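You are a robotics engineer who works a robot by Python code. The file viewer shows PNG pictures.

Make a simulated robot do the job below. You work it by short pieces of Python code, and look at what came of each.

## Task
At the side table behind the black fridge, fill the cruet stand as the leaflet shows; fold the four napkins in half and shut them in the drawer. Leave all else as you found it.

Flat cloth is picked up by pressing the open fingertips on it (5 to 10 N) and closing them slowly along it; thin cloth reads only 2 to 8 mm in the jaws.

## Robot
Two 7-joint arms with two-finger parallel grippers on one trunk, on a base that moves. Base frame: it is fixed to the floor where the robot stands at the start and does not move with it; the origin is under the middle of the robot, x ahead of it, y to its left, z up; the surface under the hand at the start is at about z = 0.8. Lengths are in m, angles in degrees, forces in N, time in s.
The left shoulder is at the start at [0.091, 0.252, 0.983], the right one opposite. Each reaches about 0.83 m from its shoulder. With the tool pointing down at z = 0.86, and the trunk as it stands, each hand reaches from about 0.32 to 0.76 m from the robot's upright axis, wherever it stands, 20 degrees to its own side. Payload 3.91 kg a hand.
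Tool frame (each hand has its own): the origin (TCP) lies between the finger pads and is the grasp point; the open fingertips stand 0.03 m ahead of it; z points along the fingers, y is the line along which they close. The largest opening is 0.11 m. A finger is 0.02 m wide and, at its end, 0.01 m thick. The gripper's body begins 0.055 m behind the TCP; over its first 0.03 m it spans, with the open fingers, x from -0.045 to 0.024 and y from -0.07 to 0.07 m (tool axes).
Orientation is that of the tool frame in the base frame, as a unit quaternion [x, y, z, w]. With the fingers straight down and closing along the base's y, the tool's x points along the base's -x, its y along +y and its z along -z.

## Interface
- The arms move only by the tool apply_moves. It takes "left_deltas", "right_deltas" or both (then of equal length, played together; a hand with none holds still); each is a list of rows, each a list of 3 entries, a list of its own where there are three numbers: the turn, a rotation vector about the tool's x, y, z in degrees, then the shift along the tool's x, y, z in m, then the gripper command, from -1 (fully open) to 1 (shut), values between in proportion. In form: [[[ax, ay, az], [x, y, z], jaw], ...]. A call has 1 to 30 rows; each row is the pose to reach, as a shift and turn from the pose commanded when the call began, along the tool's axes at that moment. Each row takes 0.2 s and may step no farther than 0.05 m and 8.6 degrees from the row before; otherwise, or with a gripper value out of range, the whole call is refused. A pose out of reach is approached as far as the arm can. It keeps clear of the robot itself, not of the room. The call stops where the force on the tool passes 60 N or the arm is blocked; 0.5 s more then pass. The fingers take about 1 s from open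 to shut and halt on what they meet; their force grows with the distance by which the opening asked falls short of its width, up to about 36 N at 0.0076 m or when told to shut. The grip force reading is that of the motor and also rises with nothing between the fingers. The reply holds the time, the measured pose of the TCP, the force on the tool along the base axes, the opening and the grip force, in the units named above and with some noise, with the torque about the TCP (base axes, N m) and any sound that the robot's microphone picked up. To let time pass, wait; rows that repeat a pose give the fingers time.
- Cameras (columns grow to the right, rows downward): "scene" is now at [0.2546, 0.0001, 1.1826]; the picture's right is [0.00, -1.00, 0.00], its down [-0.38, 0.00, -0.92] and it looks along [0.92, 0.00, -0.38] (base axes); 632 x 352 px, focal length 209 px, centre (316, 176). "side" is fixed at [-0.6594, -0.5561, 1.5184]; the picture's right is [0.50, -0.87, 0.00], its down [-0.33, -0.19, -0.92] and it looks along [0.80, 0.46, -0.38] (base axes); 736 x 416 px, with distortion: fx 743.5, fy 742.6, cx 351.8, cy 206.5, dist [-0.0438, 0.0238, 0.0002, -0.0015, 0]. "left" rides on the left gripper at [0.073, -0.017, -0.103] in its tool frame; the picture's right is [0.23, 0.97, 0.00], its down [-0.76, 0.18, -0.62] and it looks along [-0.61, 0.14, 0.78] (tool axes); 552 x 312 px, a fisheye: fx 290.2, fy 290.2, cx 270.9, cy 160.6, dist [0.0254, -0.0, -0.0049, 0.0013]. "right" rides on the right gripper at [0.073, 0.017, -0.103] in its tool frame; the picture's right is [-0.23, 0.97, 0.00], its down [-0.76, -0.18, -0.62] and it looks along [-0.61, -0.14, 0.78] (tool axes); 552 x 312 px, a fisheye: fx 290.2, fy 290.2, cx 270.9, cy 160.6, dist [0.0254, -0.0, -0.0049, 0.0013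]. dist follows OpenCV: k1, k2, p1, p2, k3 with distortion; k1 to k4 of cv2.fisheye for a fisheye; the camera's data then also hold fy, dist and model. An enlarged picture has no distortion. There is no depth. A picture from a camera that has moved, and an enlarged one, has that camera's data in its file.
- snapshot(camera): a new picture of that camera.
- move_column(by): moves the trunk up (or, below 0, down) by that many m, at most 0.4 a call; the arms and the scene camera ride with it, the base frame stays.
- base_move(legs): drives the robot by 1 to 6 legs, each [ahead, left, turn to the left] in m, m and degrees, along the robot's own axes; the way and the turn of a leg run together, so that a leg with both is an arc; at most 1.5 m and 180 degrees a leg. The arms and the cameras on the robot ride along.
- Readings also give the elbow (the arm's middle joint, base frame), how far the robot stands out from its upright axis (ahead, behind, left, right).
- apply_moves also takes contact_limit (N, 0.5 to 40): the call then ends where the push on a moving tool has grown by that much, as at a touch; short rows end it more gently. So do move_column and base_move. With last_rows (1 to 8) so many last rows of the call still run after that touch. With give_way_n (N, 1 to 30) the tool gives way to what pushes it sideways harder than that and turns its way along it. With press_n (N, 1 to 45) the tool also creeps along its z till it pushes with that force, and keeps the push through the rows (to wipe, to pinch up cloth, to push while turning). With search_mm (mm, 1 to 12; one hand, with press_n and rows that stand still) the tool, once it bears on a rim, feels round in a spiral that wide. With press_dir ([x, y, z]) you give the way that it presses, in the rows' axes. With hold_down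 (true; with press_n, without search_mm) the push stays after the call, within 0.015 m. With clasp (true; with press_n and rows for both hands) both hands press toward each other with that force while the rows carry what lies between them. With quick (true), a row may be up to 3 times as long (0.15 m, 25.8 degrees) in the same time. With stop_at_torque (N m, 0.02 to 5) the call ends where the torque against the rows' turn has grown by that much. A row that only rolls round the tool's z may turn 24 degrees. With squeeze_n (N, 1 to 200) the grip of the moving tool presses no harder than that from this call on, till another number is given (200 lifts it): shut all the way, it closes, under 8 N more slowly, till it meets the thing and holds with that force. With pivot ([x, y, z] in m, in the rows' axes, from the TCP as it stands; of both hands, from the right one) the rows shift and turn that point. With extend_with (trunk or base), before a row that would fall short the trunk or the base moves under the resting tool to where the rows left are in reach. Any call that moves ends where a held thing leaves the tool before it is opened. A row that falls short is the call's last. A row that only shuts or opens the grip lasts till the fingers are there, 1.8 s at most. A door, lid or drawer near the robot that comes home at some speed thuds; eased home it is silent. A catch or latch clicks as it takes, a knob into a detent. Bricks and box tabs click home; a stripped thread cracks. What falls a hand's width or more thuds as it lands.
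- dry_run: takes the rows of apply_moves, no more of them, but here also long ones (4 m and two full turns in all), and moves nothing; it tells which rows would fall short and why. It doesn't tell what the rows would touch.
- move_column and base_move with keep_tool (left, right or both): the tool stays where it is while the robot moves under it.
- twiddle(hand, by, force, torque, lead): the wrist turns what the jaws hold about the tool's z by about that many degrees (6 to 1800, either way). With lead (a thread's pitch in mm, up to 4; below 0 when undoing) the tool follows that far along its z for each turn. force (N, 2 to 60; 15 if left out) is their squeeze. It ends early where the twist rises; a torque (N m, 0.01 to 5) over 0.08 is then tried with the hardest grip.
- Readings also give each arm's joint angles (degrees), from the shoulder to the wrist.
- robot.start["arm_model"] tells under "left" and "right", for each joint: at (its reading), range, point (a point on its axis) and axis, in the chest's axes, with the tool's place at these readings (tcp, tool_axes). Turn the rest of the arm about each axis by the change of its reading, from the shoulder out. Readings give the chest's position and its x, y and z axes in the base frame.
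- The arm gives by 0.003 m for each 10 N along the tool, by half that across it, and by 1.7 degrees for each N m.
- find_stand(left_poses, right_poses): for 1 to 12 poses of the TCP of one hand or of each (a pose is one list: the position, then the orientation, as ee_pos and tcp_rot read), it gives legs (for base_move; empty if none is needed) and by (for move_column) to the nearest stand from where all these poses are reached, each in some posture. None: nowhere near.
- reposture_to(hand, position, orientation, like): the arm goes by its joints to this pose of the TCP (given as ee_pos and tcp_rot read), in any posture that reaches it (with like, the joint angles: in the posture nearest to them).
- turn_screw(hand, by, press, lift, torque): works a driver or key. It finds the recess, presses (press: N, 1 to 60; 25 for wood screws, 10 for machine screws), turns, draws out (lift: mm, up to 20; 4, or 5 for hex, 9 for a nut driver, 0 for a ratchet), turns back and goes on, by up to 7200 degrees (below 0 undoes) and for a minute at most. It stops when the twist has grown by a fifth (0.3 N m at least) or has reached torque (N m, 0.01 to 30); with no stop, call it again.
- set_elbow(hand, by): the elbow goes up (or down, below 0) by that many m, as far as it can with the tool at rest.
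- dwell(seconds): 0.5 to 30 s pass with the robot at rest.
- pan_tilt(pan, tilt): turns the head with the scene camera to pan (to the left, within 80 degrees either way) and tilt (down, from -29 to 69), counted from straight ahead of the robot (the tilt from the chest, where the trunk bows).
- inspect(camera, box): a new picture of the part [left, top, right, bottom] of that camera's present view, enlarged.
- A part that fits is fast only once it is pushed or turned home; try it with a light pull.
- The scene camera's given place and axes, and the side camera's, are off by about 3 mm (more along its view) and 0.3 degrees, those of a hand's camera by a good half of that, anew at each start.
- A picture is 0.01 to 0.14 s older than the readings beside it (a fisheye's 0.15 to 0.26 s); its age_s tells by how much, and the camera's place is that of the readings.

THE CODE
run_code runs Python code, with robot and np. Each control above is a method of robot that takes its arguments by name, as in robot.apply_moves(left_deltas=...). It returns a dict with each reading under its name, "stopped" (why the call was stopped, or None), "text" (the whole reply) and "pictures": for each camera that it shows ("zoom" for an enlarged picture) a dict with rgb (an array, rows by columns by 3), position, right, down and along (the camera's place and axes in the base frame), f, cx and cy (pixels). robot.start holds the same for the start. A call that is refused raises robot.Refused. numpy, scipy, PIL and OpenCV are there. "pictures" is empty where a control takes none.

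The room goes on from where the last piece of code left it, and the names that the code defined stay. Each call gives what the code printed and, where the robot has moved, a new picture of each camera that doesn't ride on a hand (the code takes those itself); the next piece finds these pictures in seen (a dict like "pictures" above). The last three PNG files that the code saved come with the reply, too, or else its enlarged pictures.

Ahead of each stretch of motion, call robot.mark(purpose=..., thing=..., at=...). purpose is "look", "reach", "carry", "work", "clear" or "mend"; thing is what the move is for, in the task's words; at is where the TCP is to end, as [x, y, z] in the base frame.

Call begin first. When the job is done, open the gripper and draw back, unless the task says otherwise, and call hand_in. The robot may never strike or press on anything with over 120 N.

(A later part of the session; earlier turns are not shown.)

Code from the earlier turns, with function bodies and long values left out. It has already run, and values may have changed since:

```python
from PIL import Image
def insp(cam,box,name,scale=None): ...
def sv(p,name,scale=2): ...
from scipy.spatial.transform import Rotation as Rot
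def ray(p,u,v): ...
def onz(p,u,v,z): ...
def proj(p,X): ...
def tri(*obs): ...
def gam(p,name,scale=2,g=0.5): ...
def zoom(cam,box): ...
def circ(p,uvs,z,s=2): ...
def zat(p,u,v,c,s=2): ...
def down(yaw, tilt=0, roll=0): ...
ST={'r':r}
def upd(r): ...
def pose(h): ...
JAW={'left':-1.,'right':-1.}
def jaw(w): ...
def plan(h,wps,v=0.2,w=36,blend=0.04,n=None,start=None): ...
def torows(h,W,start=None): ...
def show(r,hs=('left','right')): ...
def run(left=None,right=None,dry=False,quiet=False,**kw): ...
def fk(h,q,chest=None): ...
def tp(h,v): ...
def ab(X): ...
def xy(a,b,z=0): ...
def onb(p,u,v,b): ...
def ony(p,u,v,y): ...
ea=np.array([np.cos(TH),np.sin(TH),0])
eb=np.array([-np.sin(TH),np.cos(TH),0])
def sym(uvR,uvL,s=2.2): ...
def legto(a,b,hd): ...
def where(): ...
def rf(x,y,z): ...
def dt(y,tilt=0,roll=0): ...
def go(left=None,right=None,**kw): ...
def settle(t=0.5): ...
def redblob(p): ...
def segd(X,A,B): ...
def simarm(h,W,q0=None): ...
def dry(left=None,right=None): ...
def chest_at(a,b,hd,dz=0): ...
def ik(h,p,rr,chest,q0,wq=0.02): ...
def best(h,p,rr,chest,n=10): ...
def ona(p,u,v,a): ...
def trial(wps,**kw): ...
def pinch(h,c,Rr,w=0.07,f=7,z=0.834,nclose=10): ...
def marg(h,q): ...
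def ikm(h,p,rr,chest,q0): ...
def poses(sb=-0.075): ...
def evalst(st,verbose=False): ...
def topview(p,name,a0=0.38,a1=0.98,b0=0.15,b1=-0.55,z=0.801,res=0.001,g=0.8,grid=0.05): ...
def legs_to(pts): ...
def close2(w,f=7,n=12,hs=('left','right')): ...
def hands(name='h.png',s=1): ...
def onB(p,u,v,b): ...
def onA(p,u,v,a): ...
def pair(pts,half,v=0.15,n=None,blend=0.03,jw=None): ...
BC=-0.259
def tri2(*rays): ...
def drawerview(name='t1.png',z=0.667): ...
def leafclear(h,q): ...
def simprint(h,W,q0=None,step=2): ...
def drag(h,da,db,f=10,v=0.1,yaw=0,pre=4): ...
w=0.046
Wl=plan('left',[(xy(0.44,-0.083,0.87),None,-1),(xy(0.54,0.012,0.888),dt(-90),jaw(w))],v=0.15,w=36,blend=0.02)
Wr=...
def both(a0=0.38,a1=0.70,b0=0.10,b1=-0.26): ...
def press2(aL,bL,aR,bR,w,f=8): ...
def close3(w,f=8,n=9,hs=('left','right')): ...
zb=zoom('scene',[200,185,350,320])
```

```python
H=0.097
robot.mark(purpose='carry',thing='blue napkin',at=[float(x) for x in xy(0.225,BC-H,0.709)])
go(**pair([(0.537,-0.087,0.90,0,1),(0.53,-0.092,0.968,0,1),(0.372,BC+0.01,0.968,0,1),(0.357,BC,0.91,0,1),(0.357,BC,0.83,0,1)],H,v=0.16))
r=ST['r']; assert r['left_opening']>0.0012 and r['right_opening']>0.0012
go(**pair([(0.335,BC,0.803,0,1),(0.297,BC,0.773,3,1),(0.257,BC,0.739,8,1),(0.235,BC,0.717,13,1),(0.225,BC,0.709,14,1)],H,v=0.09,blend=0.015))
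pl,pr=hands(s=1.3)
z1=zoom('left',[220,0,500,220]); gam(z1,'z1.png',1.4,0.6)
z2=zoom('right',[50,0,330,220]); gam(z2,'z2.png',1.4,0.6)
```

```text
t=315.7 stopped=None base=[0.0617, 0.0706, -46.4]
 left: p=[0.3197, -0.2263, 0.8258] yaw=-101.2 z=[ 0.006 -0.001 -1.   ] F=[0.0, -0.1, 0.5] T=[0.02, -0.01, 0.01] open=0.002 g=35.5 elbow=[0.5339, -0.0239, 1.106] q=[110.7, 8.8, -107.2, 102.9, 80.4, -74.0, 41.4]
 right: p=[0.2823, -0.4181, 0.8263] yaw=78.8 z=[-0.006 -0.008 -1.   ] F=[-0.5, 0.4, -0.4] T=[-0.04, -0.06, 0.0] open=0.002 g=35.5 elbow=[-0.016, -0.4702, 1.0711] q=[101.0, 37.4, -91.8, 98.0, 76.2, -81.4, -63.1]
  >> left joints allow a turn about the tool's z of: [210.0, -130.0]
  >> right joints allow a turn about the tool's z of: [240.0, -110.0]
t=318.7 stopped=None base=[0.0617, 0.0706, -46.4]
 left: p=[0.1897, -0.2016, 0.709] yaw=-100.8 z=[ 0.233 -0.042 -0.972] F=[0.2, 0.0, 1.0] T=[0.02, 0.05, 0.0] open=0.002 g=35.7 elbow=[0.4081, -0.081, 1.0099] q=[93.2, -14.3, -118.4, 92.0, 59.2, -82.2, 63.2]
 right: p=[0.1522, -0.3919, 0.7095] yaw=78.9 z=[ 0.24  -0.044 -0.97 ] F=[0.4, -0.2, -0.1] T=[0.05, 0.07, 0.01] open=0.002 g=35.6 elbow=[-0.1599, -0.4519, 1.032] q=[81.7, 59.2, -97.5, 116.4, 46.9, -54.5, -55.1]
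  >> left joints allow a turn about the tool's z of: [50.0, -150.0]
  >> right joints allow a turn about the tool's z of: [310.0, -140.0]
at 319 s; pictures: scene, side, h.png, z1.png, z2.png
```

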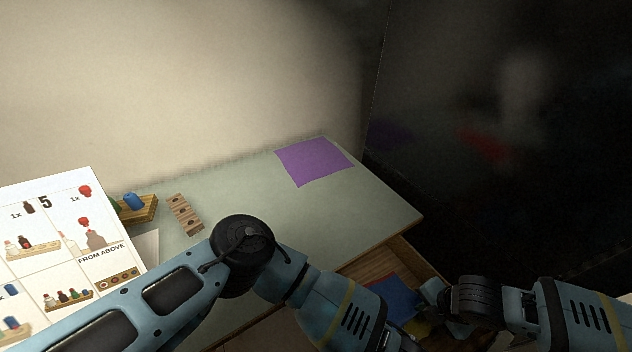

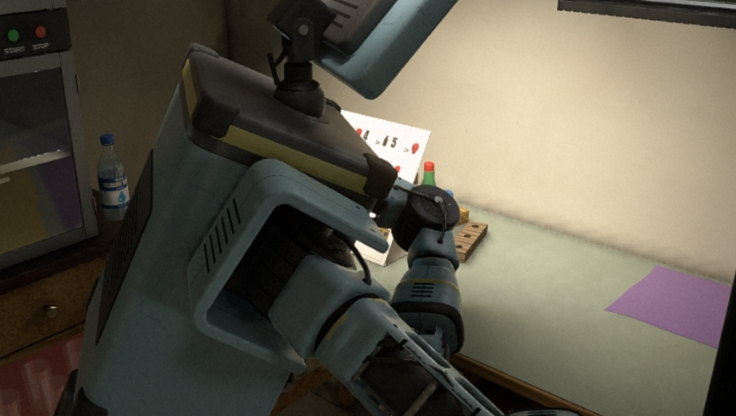

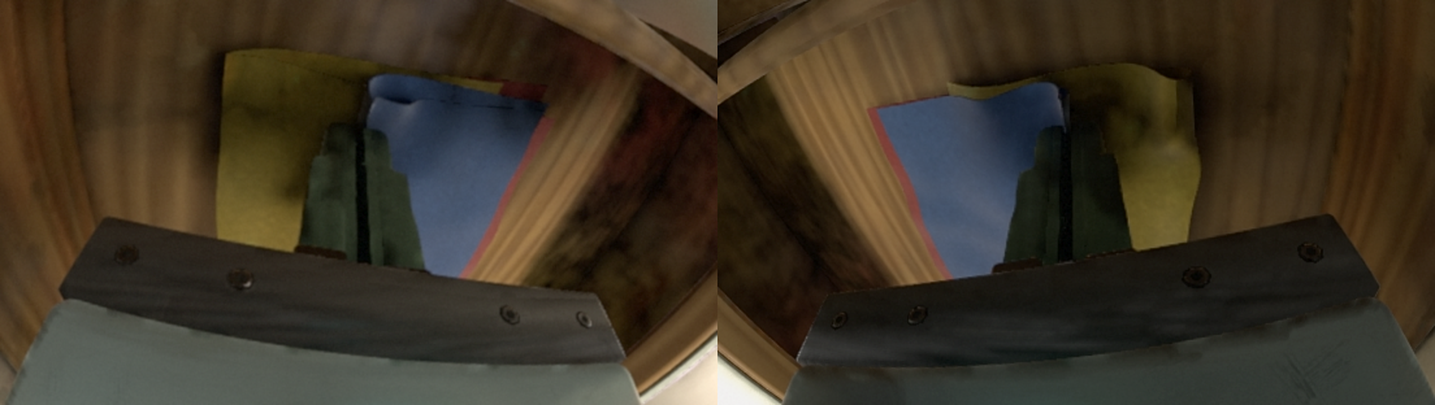

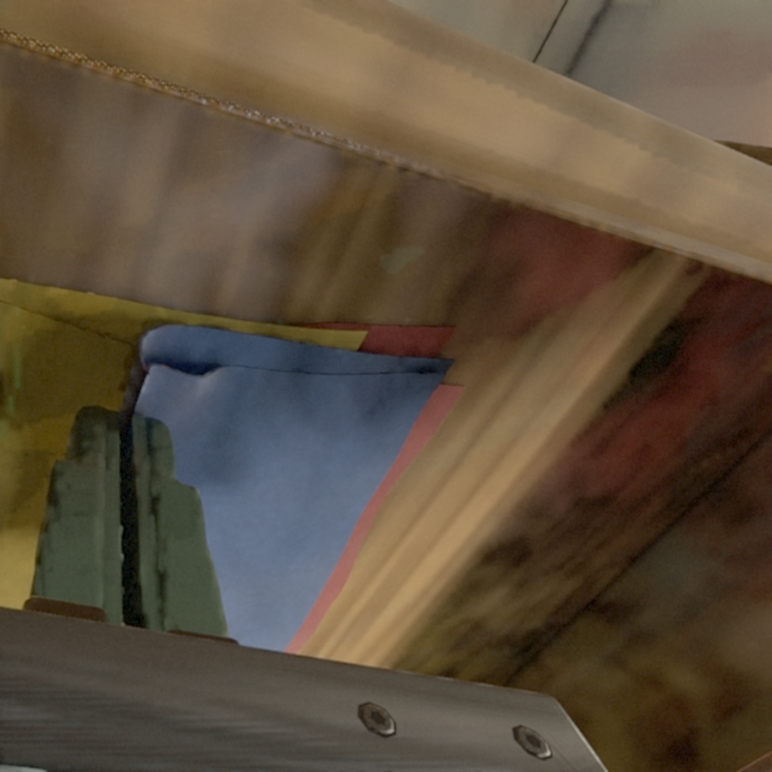

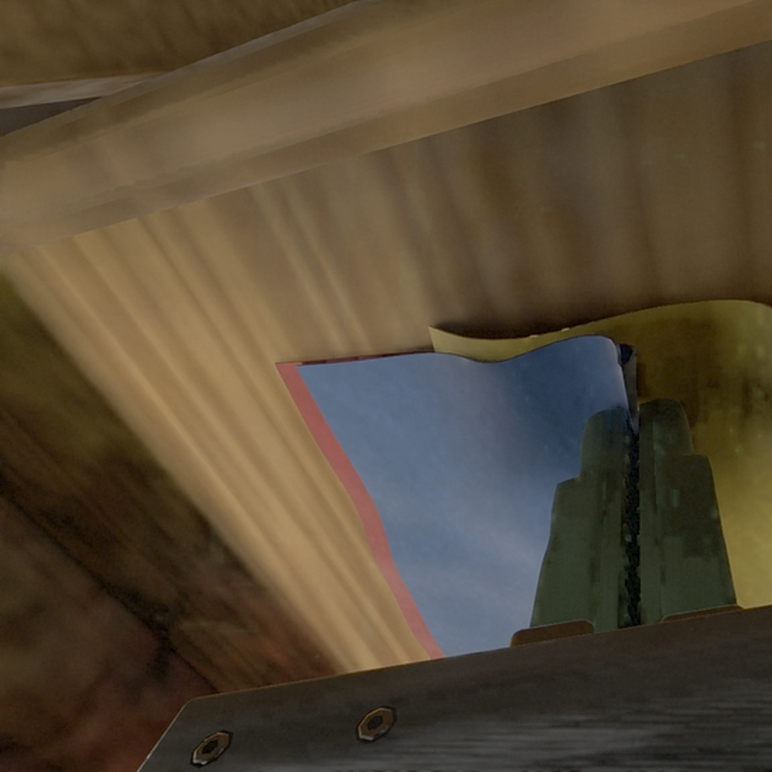

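```python
robot.mark(purpose='clear',thing='blue napkin',at=[float(x) for x in xy(0.22,BC-H,0.81)])
j=jaw(0.026)
go(**pair([(0.223,BC,0.714,14,j)],H,n=2),quiet=True)
go(**pair([(0.205,BC,0.72,10,j),(0.193,BC,0.735,5,j),(0.20,BC,0.775,0,j),(0.22,BC,0.81,0,j)],H,v=0.09,blend=0.01))
pl,pr=drawerview(z=0.675)
def tipw(a,b,yaw,tilt,dz=0):
    R=dt(yaw,tilt); return xy(a,b,0.8037+0.007*np.sin(np.radians(tilt))+dz)-0.03*R.apply([0,0,1]),R
wp=0.09
Wl=plan('left',[(xy(0.27,-0.17,0.89),dt(-82,3),jaw(0.04)),(xy(0.58,-0.22,0.91),dt(-38,25),jaw(wp)),(*tipw(0.743,-0.295,-38,38,0.04),None),(*tipw(0.743,-0.295,-38,38),None),(*tipw(0.463,-0.095,-38,8),None)],v=0.25)
simprint('left',Wl,step=3); run(left=Wl,dry=True)
```

```text
t=321.7 stopped=None base=[0.0617, 0.0706, -46.4]
 left: p=[0.1847, -0.2012, 0.8101] yaw=-101.3 z=[ 0.001  0.006 -1.   ] F=[0.1, 0.0, 0.2] T=[0.0, 0.0, 0.01] open=0.0258 g=0.1 elbow=[0.4589, -0.068, 1.0401] q=[98.4, -5.5, -102.6, 104.6, 70.5, -84.5, 57.9]
 right: p=[0.1486, -0.3903, 0.8097] yaw=79.0 z=[-0.003  0.    -1.   ] F=[0.0, 0.4, -0.4] T=[-0.04, 0.0, -0.01] open=0.0258 g=0.0 elbow=[-0.1402, -0.47, 1.074] q=[95.6, 58.4, -94.2, 122.7, 69.2, -78.2, -58.3]
  >> left joints allow a turn about the tool's z of: [230.0, -130.0]
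  >> right joints allow a turn about the tool's z of: [230.0, -110.0]
[ 0.23 -0.16  0.83] [ 100.   -4. -100.  106.   72.  -86.   59.] 0.0 [0.47 0.03 1.05] 0.24
[ 0.33 -0.18  0.89] [107.   8. -93. 109.  73. -87.  63.] 0.0 [0.52 0.07 1.09] 0.186
[ 0.46 -0.2   0.9 ] [108.  17. -91. 102.  66. -83.  66.] 0.0 [0.55 0.12 1.1 ] 0.139
[ 0.59 -0.23  0.91] [108.  19. -91.  85.  59. -75.  66.] 0.0 [0.55 0.13 1.1 ] 0.13
[ 0.71 -0.28  0.87] [104.   9. -91.  49.  55. -53.  50.] 0.0 [0.52 0.08 1.08] 0.176
[ 0.65 -0.23  0.83] [102.  18. -93.  70.  54. -62.  60.] 0.0 [0.54 0.13 1.06] 0.128
[ 0.54 -0.15  0.83] [102.  28. -94. 100.  60. -77.  74.] 0.0 [0.56 0.18 1.07] 0.093
[ 0.46 -0.09  0.83] [100.  31. -94. 114.  65. -83.  83.] 0.0 [0.56 0.2  1.06] 0.088
[ 0.46 -0.09  0.83] [100.  31. -94. 114.  65. -83.  83.] 0.0 [0.56 0.2  1.06] 0.088
every row is in reach
at 322 s; pictures: scene, side, t1.png
```

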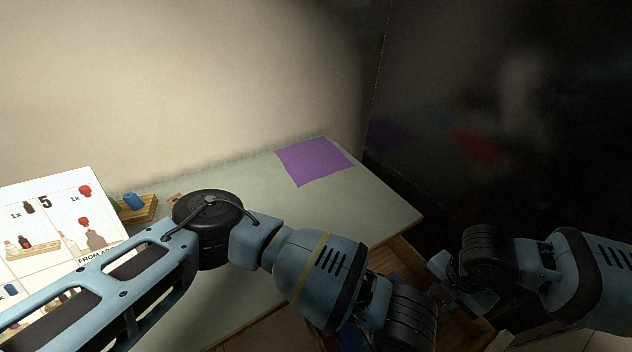

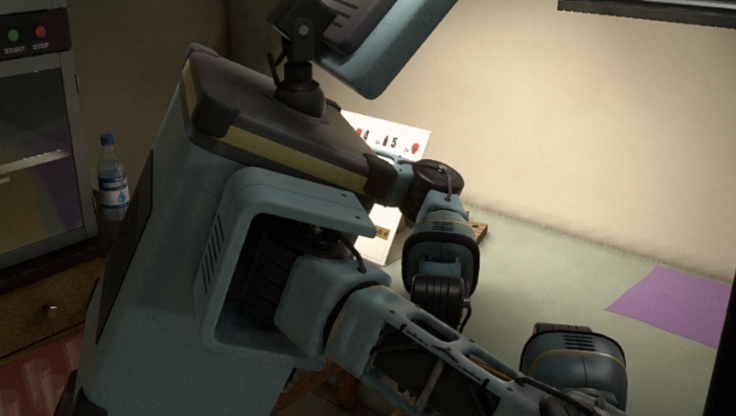

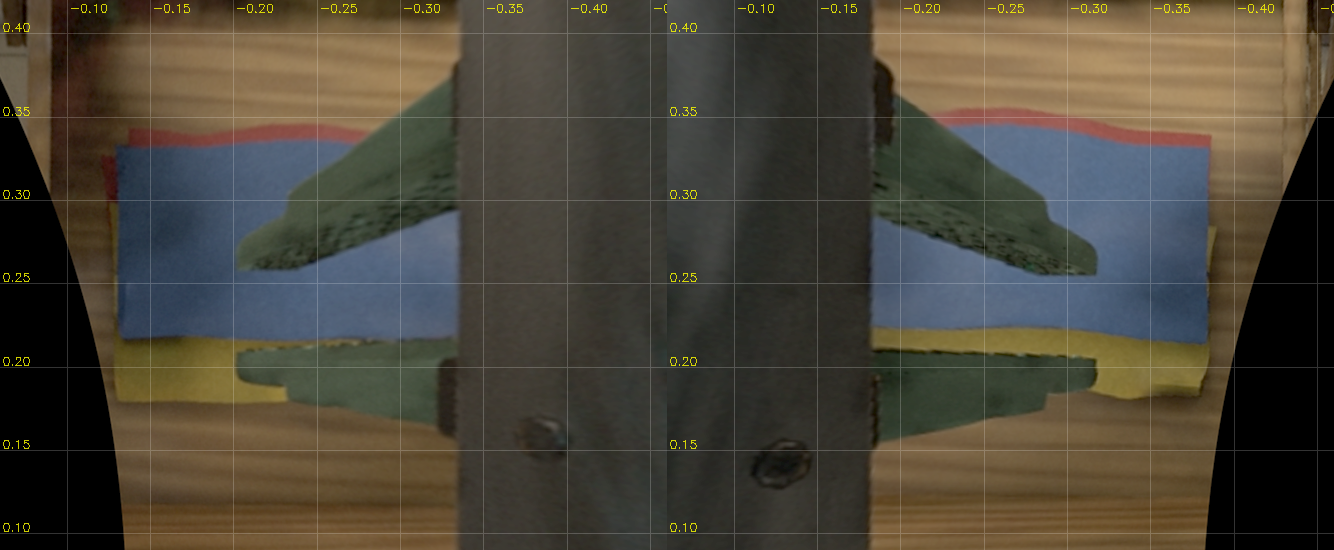

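```python
robot.mark(purpose='reach',thing='purple napkin',at=[float(x) for x in tipw(0.743,-0.295,-38,37)[0]])
Wl=plan('left',[(xy(0.27,-0.17,0.89),dt(-82,3),jaw(0.04)),(xy(0.58,-0.22,0.91),dt(-38,25),jaw(wp)),(*tipw(0.741,-0.294,-38,37,0.03),None)],v=0.25)
go(left=Wl); where()
pl=robot.snapshot(camera='left')['pictures']['left']; gam(pl,'t2.png',2,0.8); print('camera',ab(pl['position']))
topview(pl,'t1.png',0.62,0.98,-0.18,-0.52,res=0.0006);
z4=zoom('side',[540,190,736,350]); gam(z4,'z4.png',1.6,0.7)
```

```text
t=325.0 stopped=None base=[0.0617, 0.0706, -46.4]
 left: p=[0.6598, -0.416, 0.863] yaw=-49.0 z=[ 0.395 -0.455 -0.798] F=[0.4, -0.2, 0.8] T=[-0.02, 0.05, -0.01] open=0.091 g=0.1 elbow=[0.5161, -0.034, 1.0722] q=[103.1, 5.6, -89.2, 41.2, 56.5, -50.7, 44.5]
  >> left joints allow a turn about the tool's z of: [220.0, -140.0]
axis [0.0471 0.0811] hd -35.4 chest [0.0849 0.055  1.1542] out [0.79, 0.29, 0.32, 0.59]
  left tcp [ 0.7271 -0.2825  0.863 ] sh [0.2447 0.2506 1.1455] el [0.5126 0.065  1.0716] wr [ 0.637  -0.2116  1.0145]
  right tcp [ 0.2202 -0.3552  0.8097] sh [-0.0456 -0.1613  1.1454] el [-0.0479 -0.4878  1.0739] wr [ 0.2207 -0.3551  0.9996]
camera [ 0.6226 -0.2221  0.9019]
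at 325 s; pictures: scene, side, t2.png, t1.png, z4.png
```

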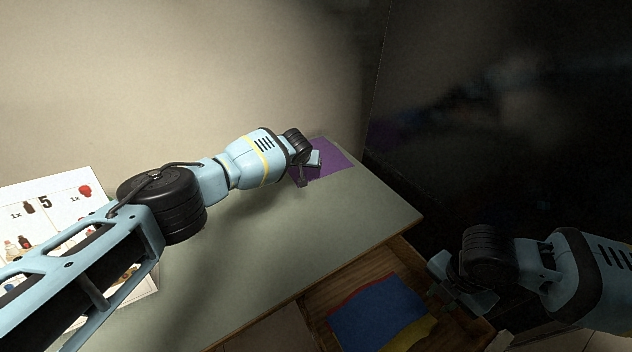

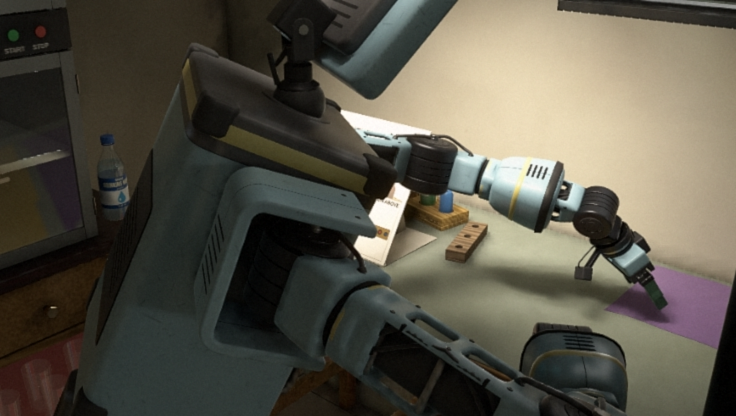

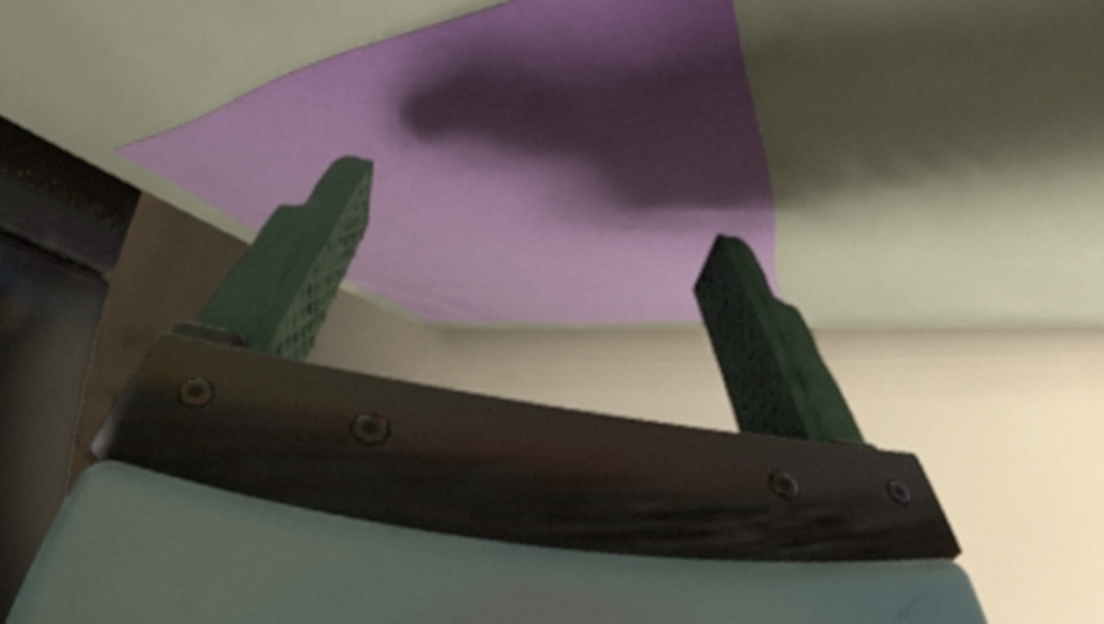

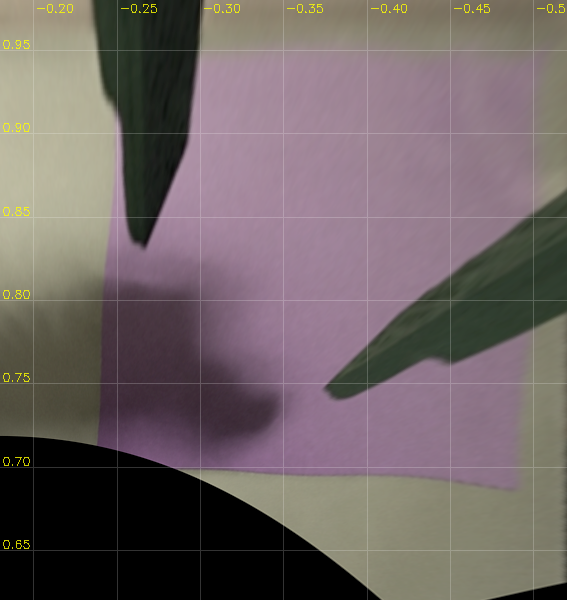

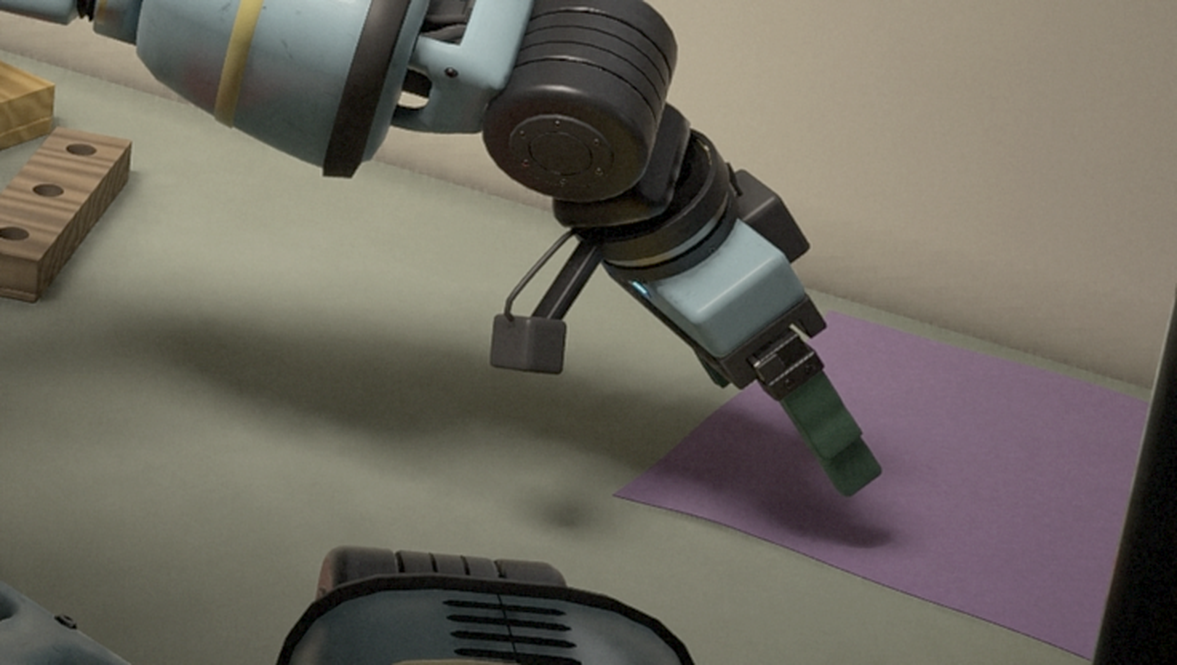

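```python
wp=0.086
go(left=plan('left',[(*tipw(0.752,-0.301,-38,37,0.012),jaw(wp)),(*tipw(0.752,-0.301,-38,37,0.001),None)],v=0.06,blend=0.005),quiet=True)
r0=ST['r']
R=pose('left')[1]; dn=[float(x) for x in R.inv().apply([0,0,-1.])]
r=upd(robot.apply_moves(left_deltas=[[[0,0,0],[0,0,0],jaw(wp)]]*4,press_n=10,press_dir=dn)); show(r,['left'])
F=np.array(r['left_ft_force'])-r0['left_ft_force']; T=np.array(r['left_torque'])-r0['left_torque']
R=pose('left')[1]; yv=R.apply([0,1,0]); tip=R.apply([0.007,0,0.03]); T2=T-np.cross(tip,F); u=np.cross(yv,[0,0,1.])
print('F',F,'load centre along fingers',T2@u/F[2])
pl=robot.snapshot(camera='left')['pictures']['left']; gam(pl,'t2.png',2,0.8)
z4=zoom('side',[560,220,736,360]); gam(z4,'z4.png',1.6,0.7)
```

```text
t=327.6 stopped=None base=[0.0617, 0.0706, -46.4]
 left: p=[0.668, -0.4257, 0.8331] yaw=-49.1 z=[ 0.395 -0.459 -0.796] F=[-1.1, 3.9, 11.4] T=[-0.02, 0.09, -0.08] open=0.0848 g=0.0 elbow=[0.471, -0.0659, 1.058] q=[100.1, -3.8, -86.1, 20.9, 60.4, -43.6, 32.5]
  >> left_mean force: [-0.68, 2.39, 8.15]
  >> right_mean force: [-0.19, 0.18, -0.14]
  >> left joints allow a turn about the tool's z of: [210.0, -150.0]
F [-1.6  3.4  8.2] load centre along fingers -0.0018065175539993534
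at 328 s; pictures: scene, side, t2.png, z4.png
```

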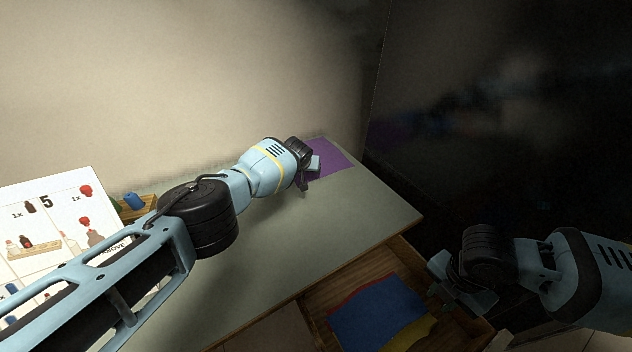

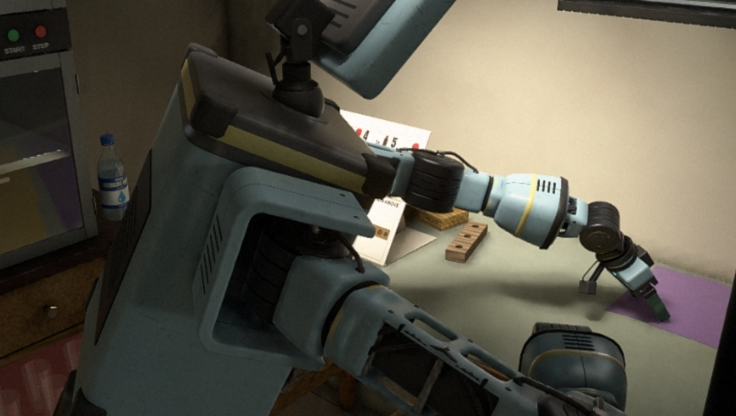

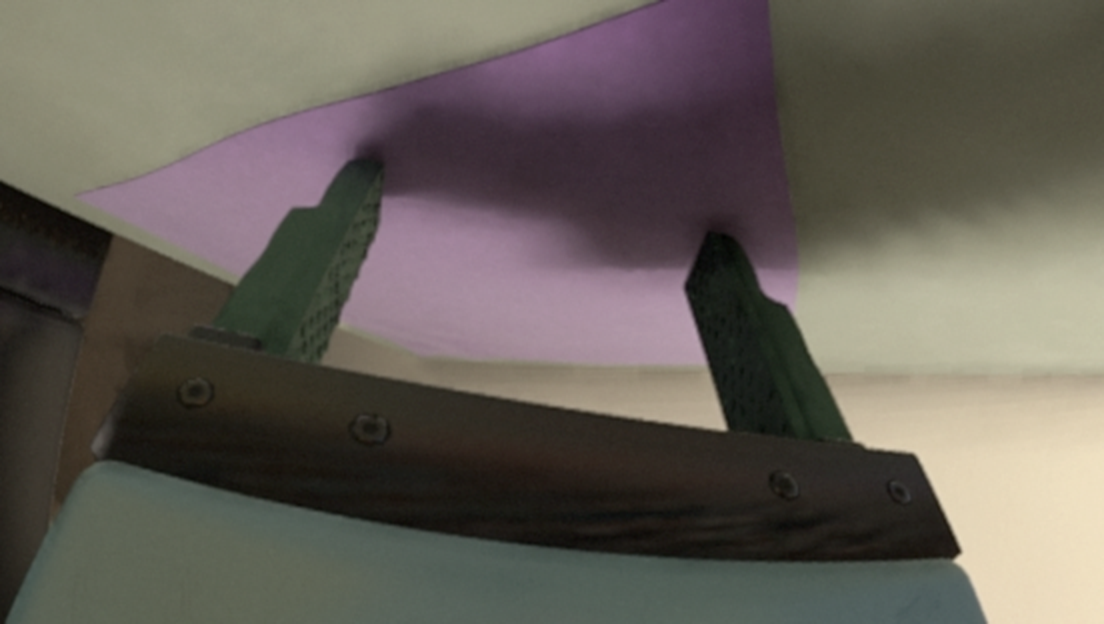

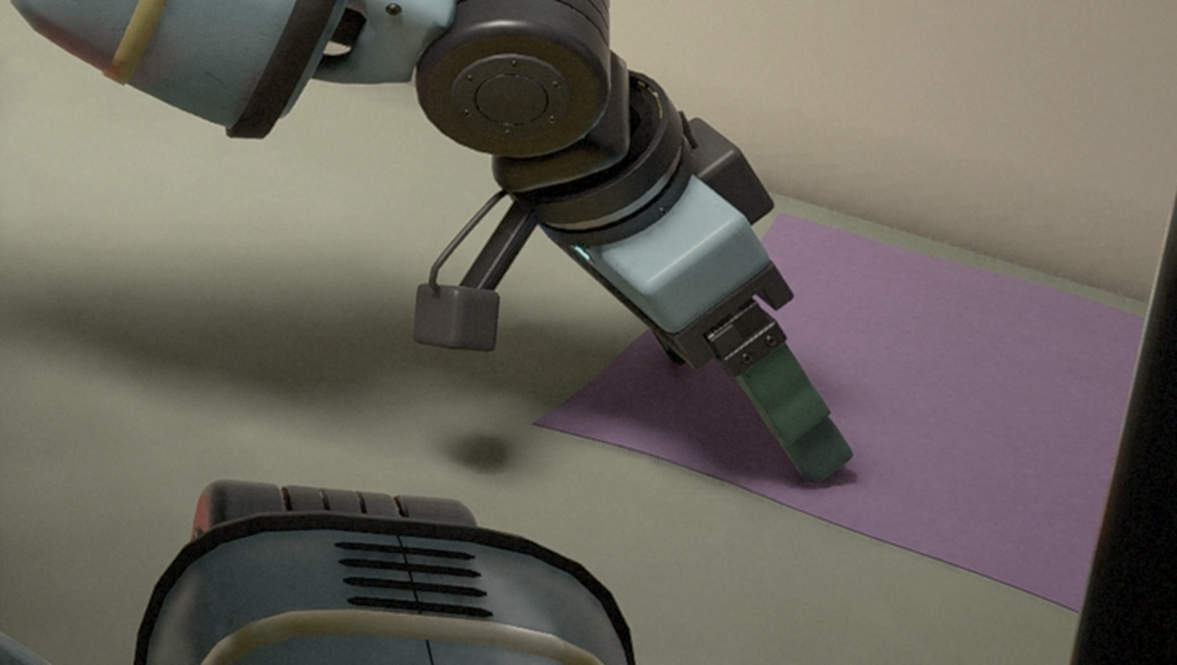

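```python
robot.mark(purpose='carry',thing='purple napkin',at=[float(x) for x in xy(0.458,-0.105,0.834)])
n=20; wt=np.ones(n); wt[0]=0.3;wt[1]=0.65;wt[-1]=0.25;wt[-2]=0.6; s=np.cumsum(wt)/wt.sum()
R=pose('left')[1]; d=R.inv().apply(-0.283*ea+0.19*eb); pv=np.array([0.007,0,0.027]); rows=[]
for k in s:
    ang=20*k; Q=Rot.from_euler('y',ang,degrees=True)
    rows.append([[0,float(ang),0],[float(x) for x in d*k+pv-Q.apply(pv)],jaw(wp)])
print(robot.dry_run(left_deltas=rows)['text'][:200])
r=upd(robot.apply_moves(left_deltas=rows,press_n=9,press_dir=[float(x) for x in R.inv().apply([0,0,-1.])])); show(r,['left']); where(); print(leafclear('left',np.array(ST['r']['left_joint angles'])))
pl=robot.snapshot(camera='left')['pictures']['left']; gam(pl,'t2.png',2,0.8)
zb=zoom('scene',[220,160,400,310]); gam(zb,'z1.png',1.6,0.7)
z4=zoom('side',[440,240,660,390]); gam(z4,'z4.png',1.6,0.7)
```

```text
every row is in reach
t=332.0 stopped=None base=[0.0617, 0.0706, -46.4]
 left: p=[0.4326, -0.1921, 0.834] yaw=-48.9 z=[ 0.195 -0.225 -0.955] F=[0.1, 0.1, 0.6] T=[-0.03, 0.0, 0.0] open=0.0848 g=0.0 elbow=[0.582, 0.097, 1.0239] q=[92.1, 30.1, -87.7, 116.7, 50.1, -88.5, 83.5]
  >> left joints allow a turn about the tool's z of: [290.0, -130.0]
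axis [0.0471 0.0811] hd -35.4 chest [0.0848 0.055  1.1542] out [0.47, 0.29, 0.45, 0.59]
  left tcp [ 0.4613 -0.106   0.834 ] sh [0.2446 0.2506 1.1454] el [0.5527 0.2058 1.024 ] wr [ 0.4169 -0.0711  1.0151]
  right tcp [ 0.2206 -0.3553  0.8102] sh [-0.0457 -0.1613  1.1454] el [-0.0474 -0.4878  1.0739] wr [ 0.2213 -0.3552  0.9999]
0.084
at 332 s; pictures: scene, side, t2.png, z1.png, z4.png
```

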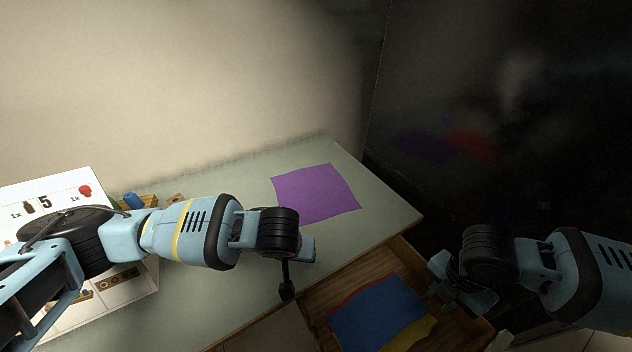

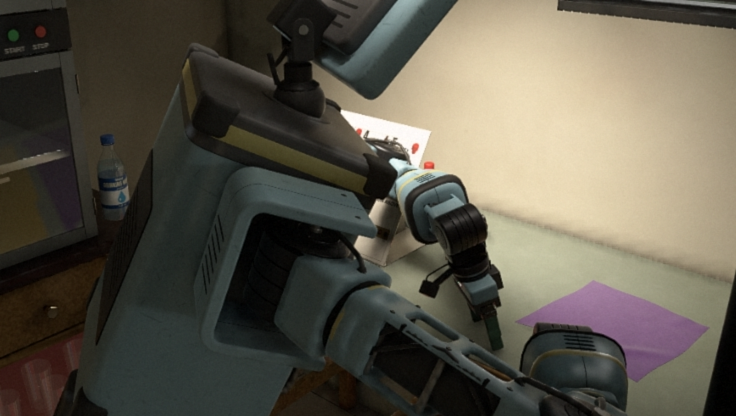

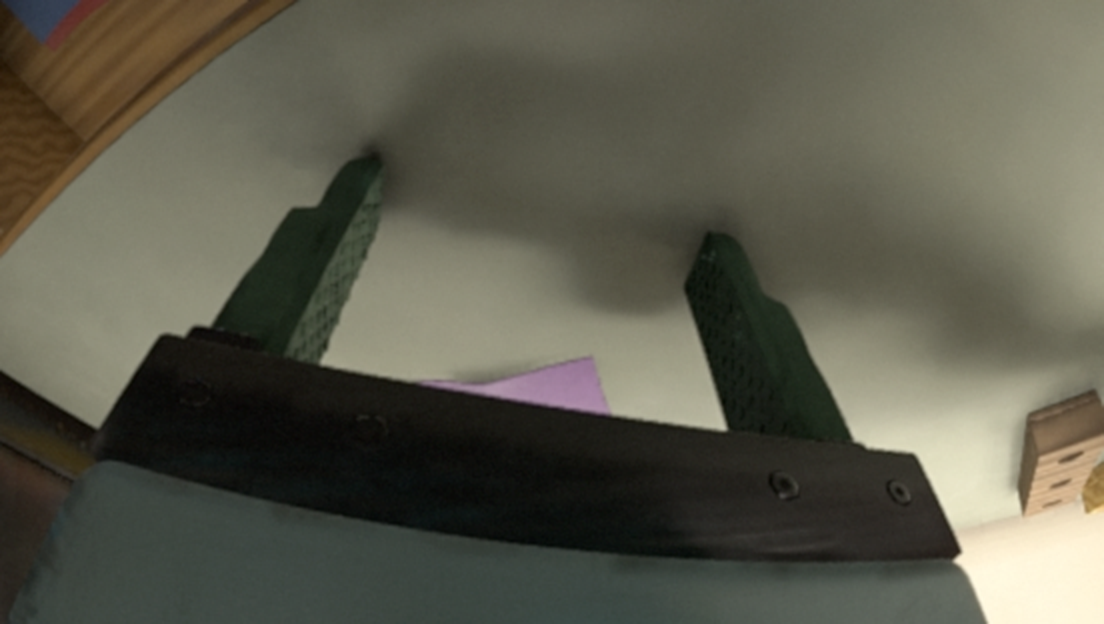

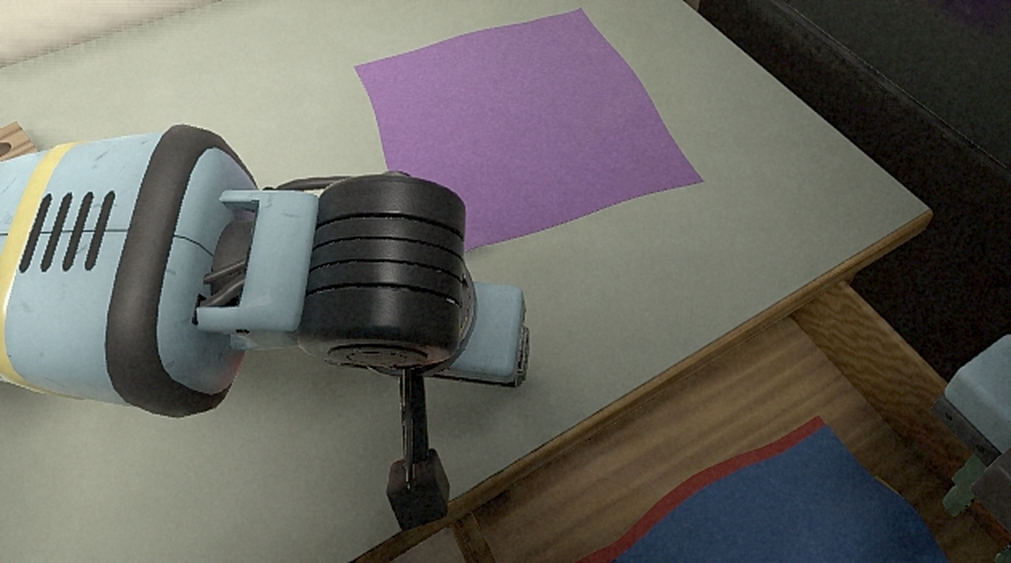

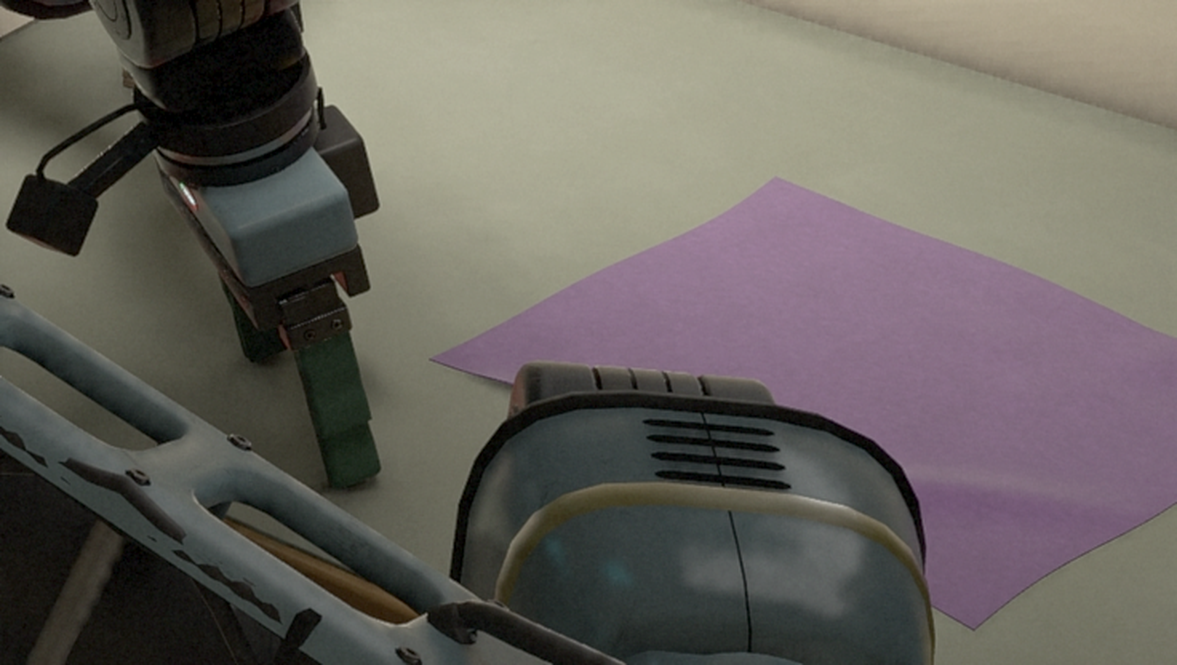

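```python
C={}
for nm,(u,v) in dict(FL=(355,67),FR=(582,9),NR=(704,182)).items():
    C[nm]=ab(onz(zb,u/1.6,v/1.6,0.801)); print('scene',nm,C[nm])
z5=zoom('side',[500,260,736,400]); gam(z5,'z5.png',1.6,0.7)
for nm,(u,v) in dict(NL=(430,360),FL=(776,177),NR=(975,630)).items():
    print('side',nm,ab(onz(z4,u/1.6,v/1.6,0.801)))
print('left NL',ab(onz(pl,593/2,357/2,0.801)))
topview(zb,'t1.png',0.40,0.9,0.0,-0.52,res=0.0008);
```

```text
scene FL [ 0.7948 -0.1659  0.801 ]
scene FR [ 0.7593 -0.4114  0.801 ]
scene NR [ 0.507 -0.371  0.801]
side NL [ 0.5426 -0.1263  0.801 ]
side FL [ 0.7908 -0.1664  0.801 ]
side NR [ 0.5072 -0.3703  0.801 ]
left NL [ 0.541  -0.1258  0.801 ]
at 332 s; pictures: z5.png, t1.png
```

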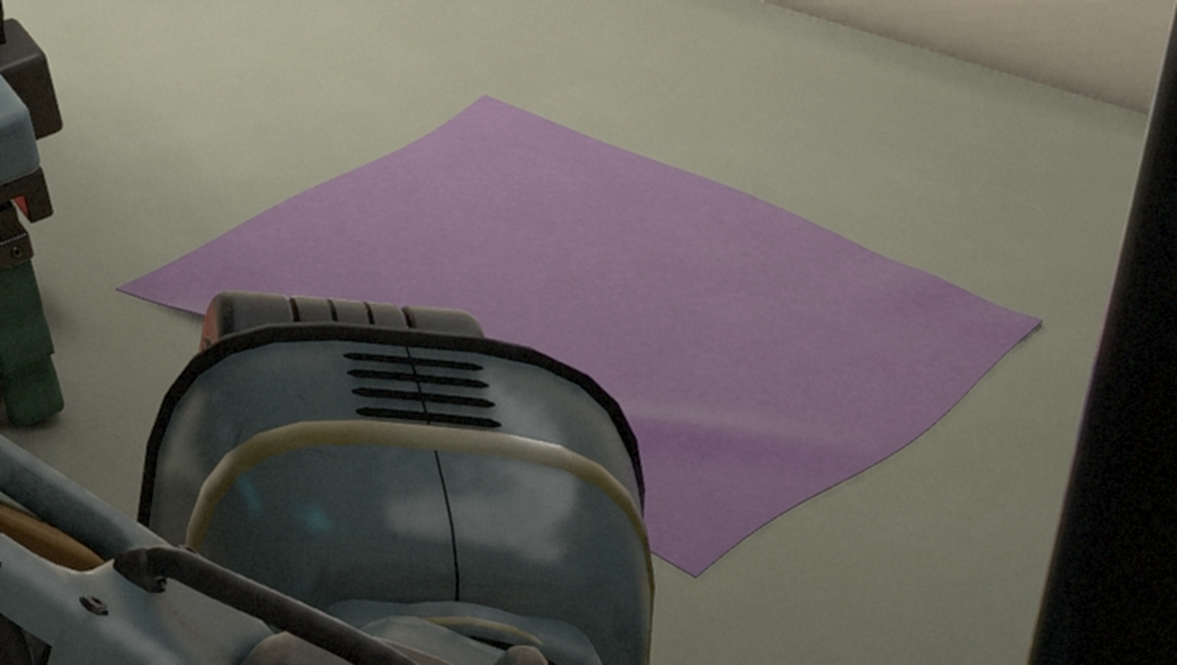

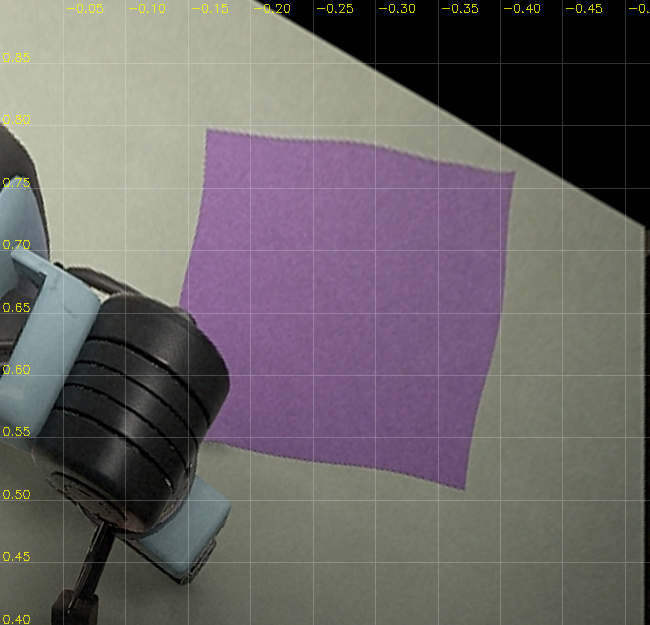

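```python
robot.mark(purpose='mend',thing='purple napkin',at=[float(x) for x in xy(0.555,-0.215,0.834)])
Wl=plan('left',[(xy(0.475,-0.12,0.865),dt(-34,12),jaw(0.1)),(xy(0.553,-0.212,0.865),dt(-8.7),-1),(xy(0.555,-0.215,0.8345),None,None)],v=0.13,blend=0.012)
go(left=Wl,quiet=True)
robot.mark(purpose='carry',thing='purple napkin',at=[float(x) for x in xy(0.452,-0.135,0.833)])
r=drag('left',-0.105,0.08,f=10,v=0.08,yaw=4); where(); print(leafclear('left',np.array(ST['r']['left_joint angles'])))
pl=robot.snapshot(camera='left')['pictures']['left']; gam(pl,'t2.png',2,0.8)
zb=zoom('scene',[220,160,400,310]); gam(zb,'z1.png',1.6,0.7)
z4=zoom('side',[440,240,680,400]); gam(z4,'z4.png',1.6,0.7)
```

```text
t=337.8 stopped=None base=[0.0617, 0.0705, -46.4]
 left: p=[0.4174, -0.222, 0.8328] yaw=-16.2 z=[ 0.003 -0.007 -1.   ] F=[5.0, -4.7, 10.6] T=[-0.02, -0.16, -0.05] open=0.1089 g=0.0 elbow=[0.553, 0.056, 1.0002] q=[87.9, 20.9, -77.0, 100.5, 64.3, -96.4, 105.0]
  >> left joints allow a turn about the tool's z of: [280.0, -80.0]
axis [0.0471 0.081 ] hd -35.4 chest [0.0847 0.0548 1.1541] out [0.5, 0.29, 0.41, 0.59]
  left tcp [ 0.4521 -0.1383  0.8328] sh [0.2446 0.2504 1.1454] el [0.5316 0.1599 1.0001] wr [ 0.4507 -0.1371  1.0224]
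  right tcp [ 0.2204 -0.3555  0.81  ] sh [-0.0458 -0.1616  1.1453] el [-0.048  -0.4881  1.0741] wr [ 0.2211 -0.356   1.0002]
0.102
at 338 s; pictures: scene, side, t2.png, z1.png, z4.png
```

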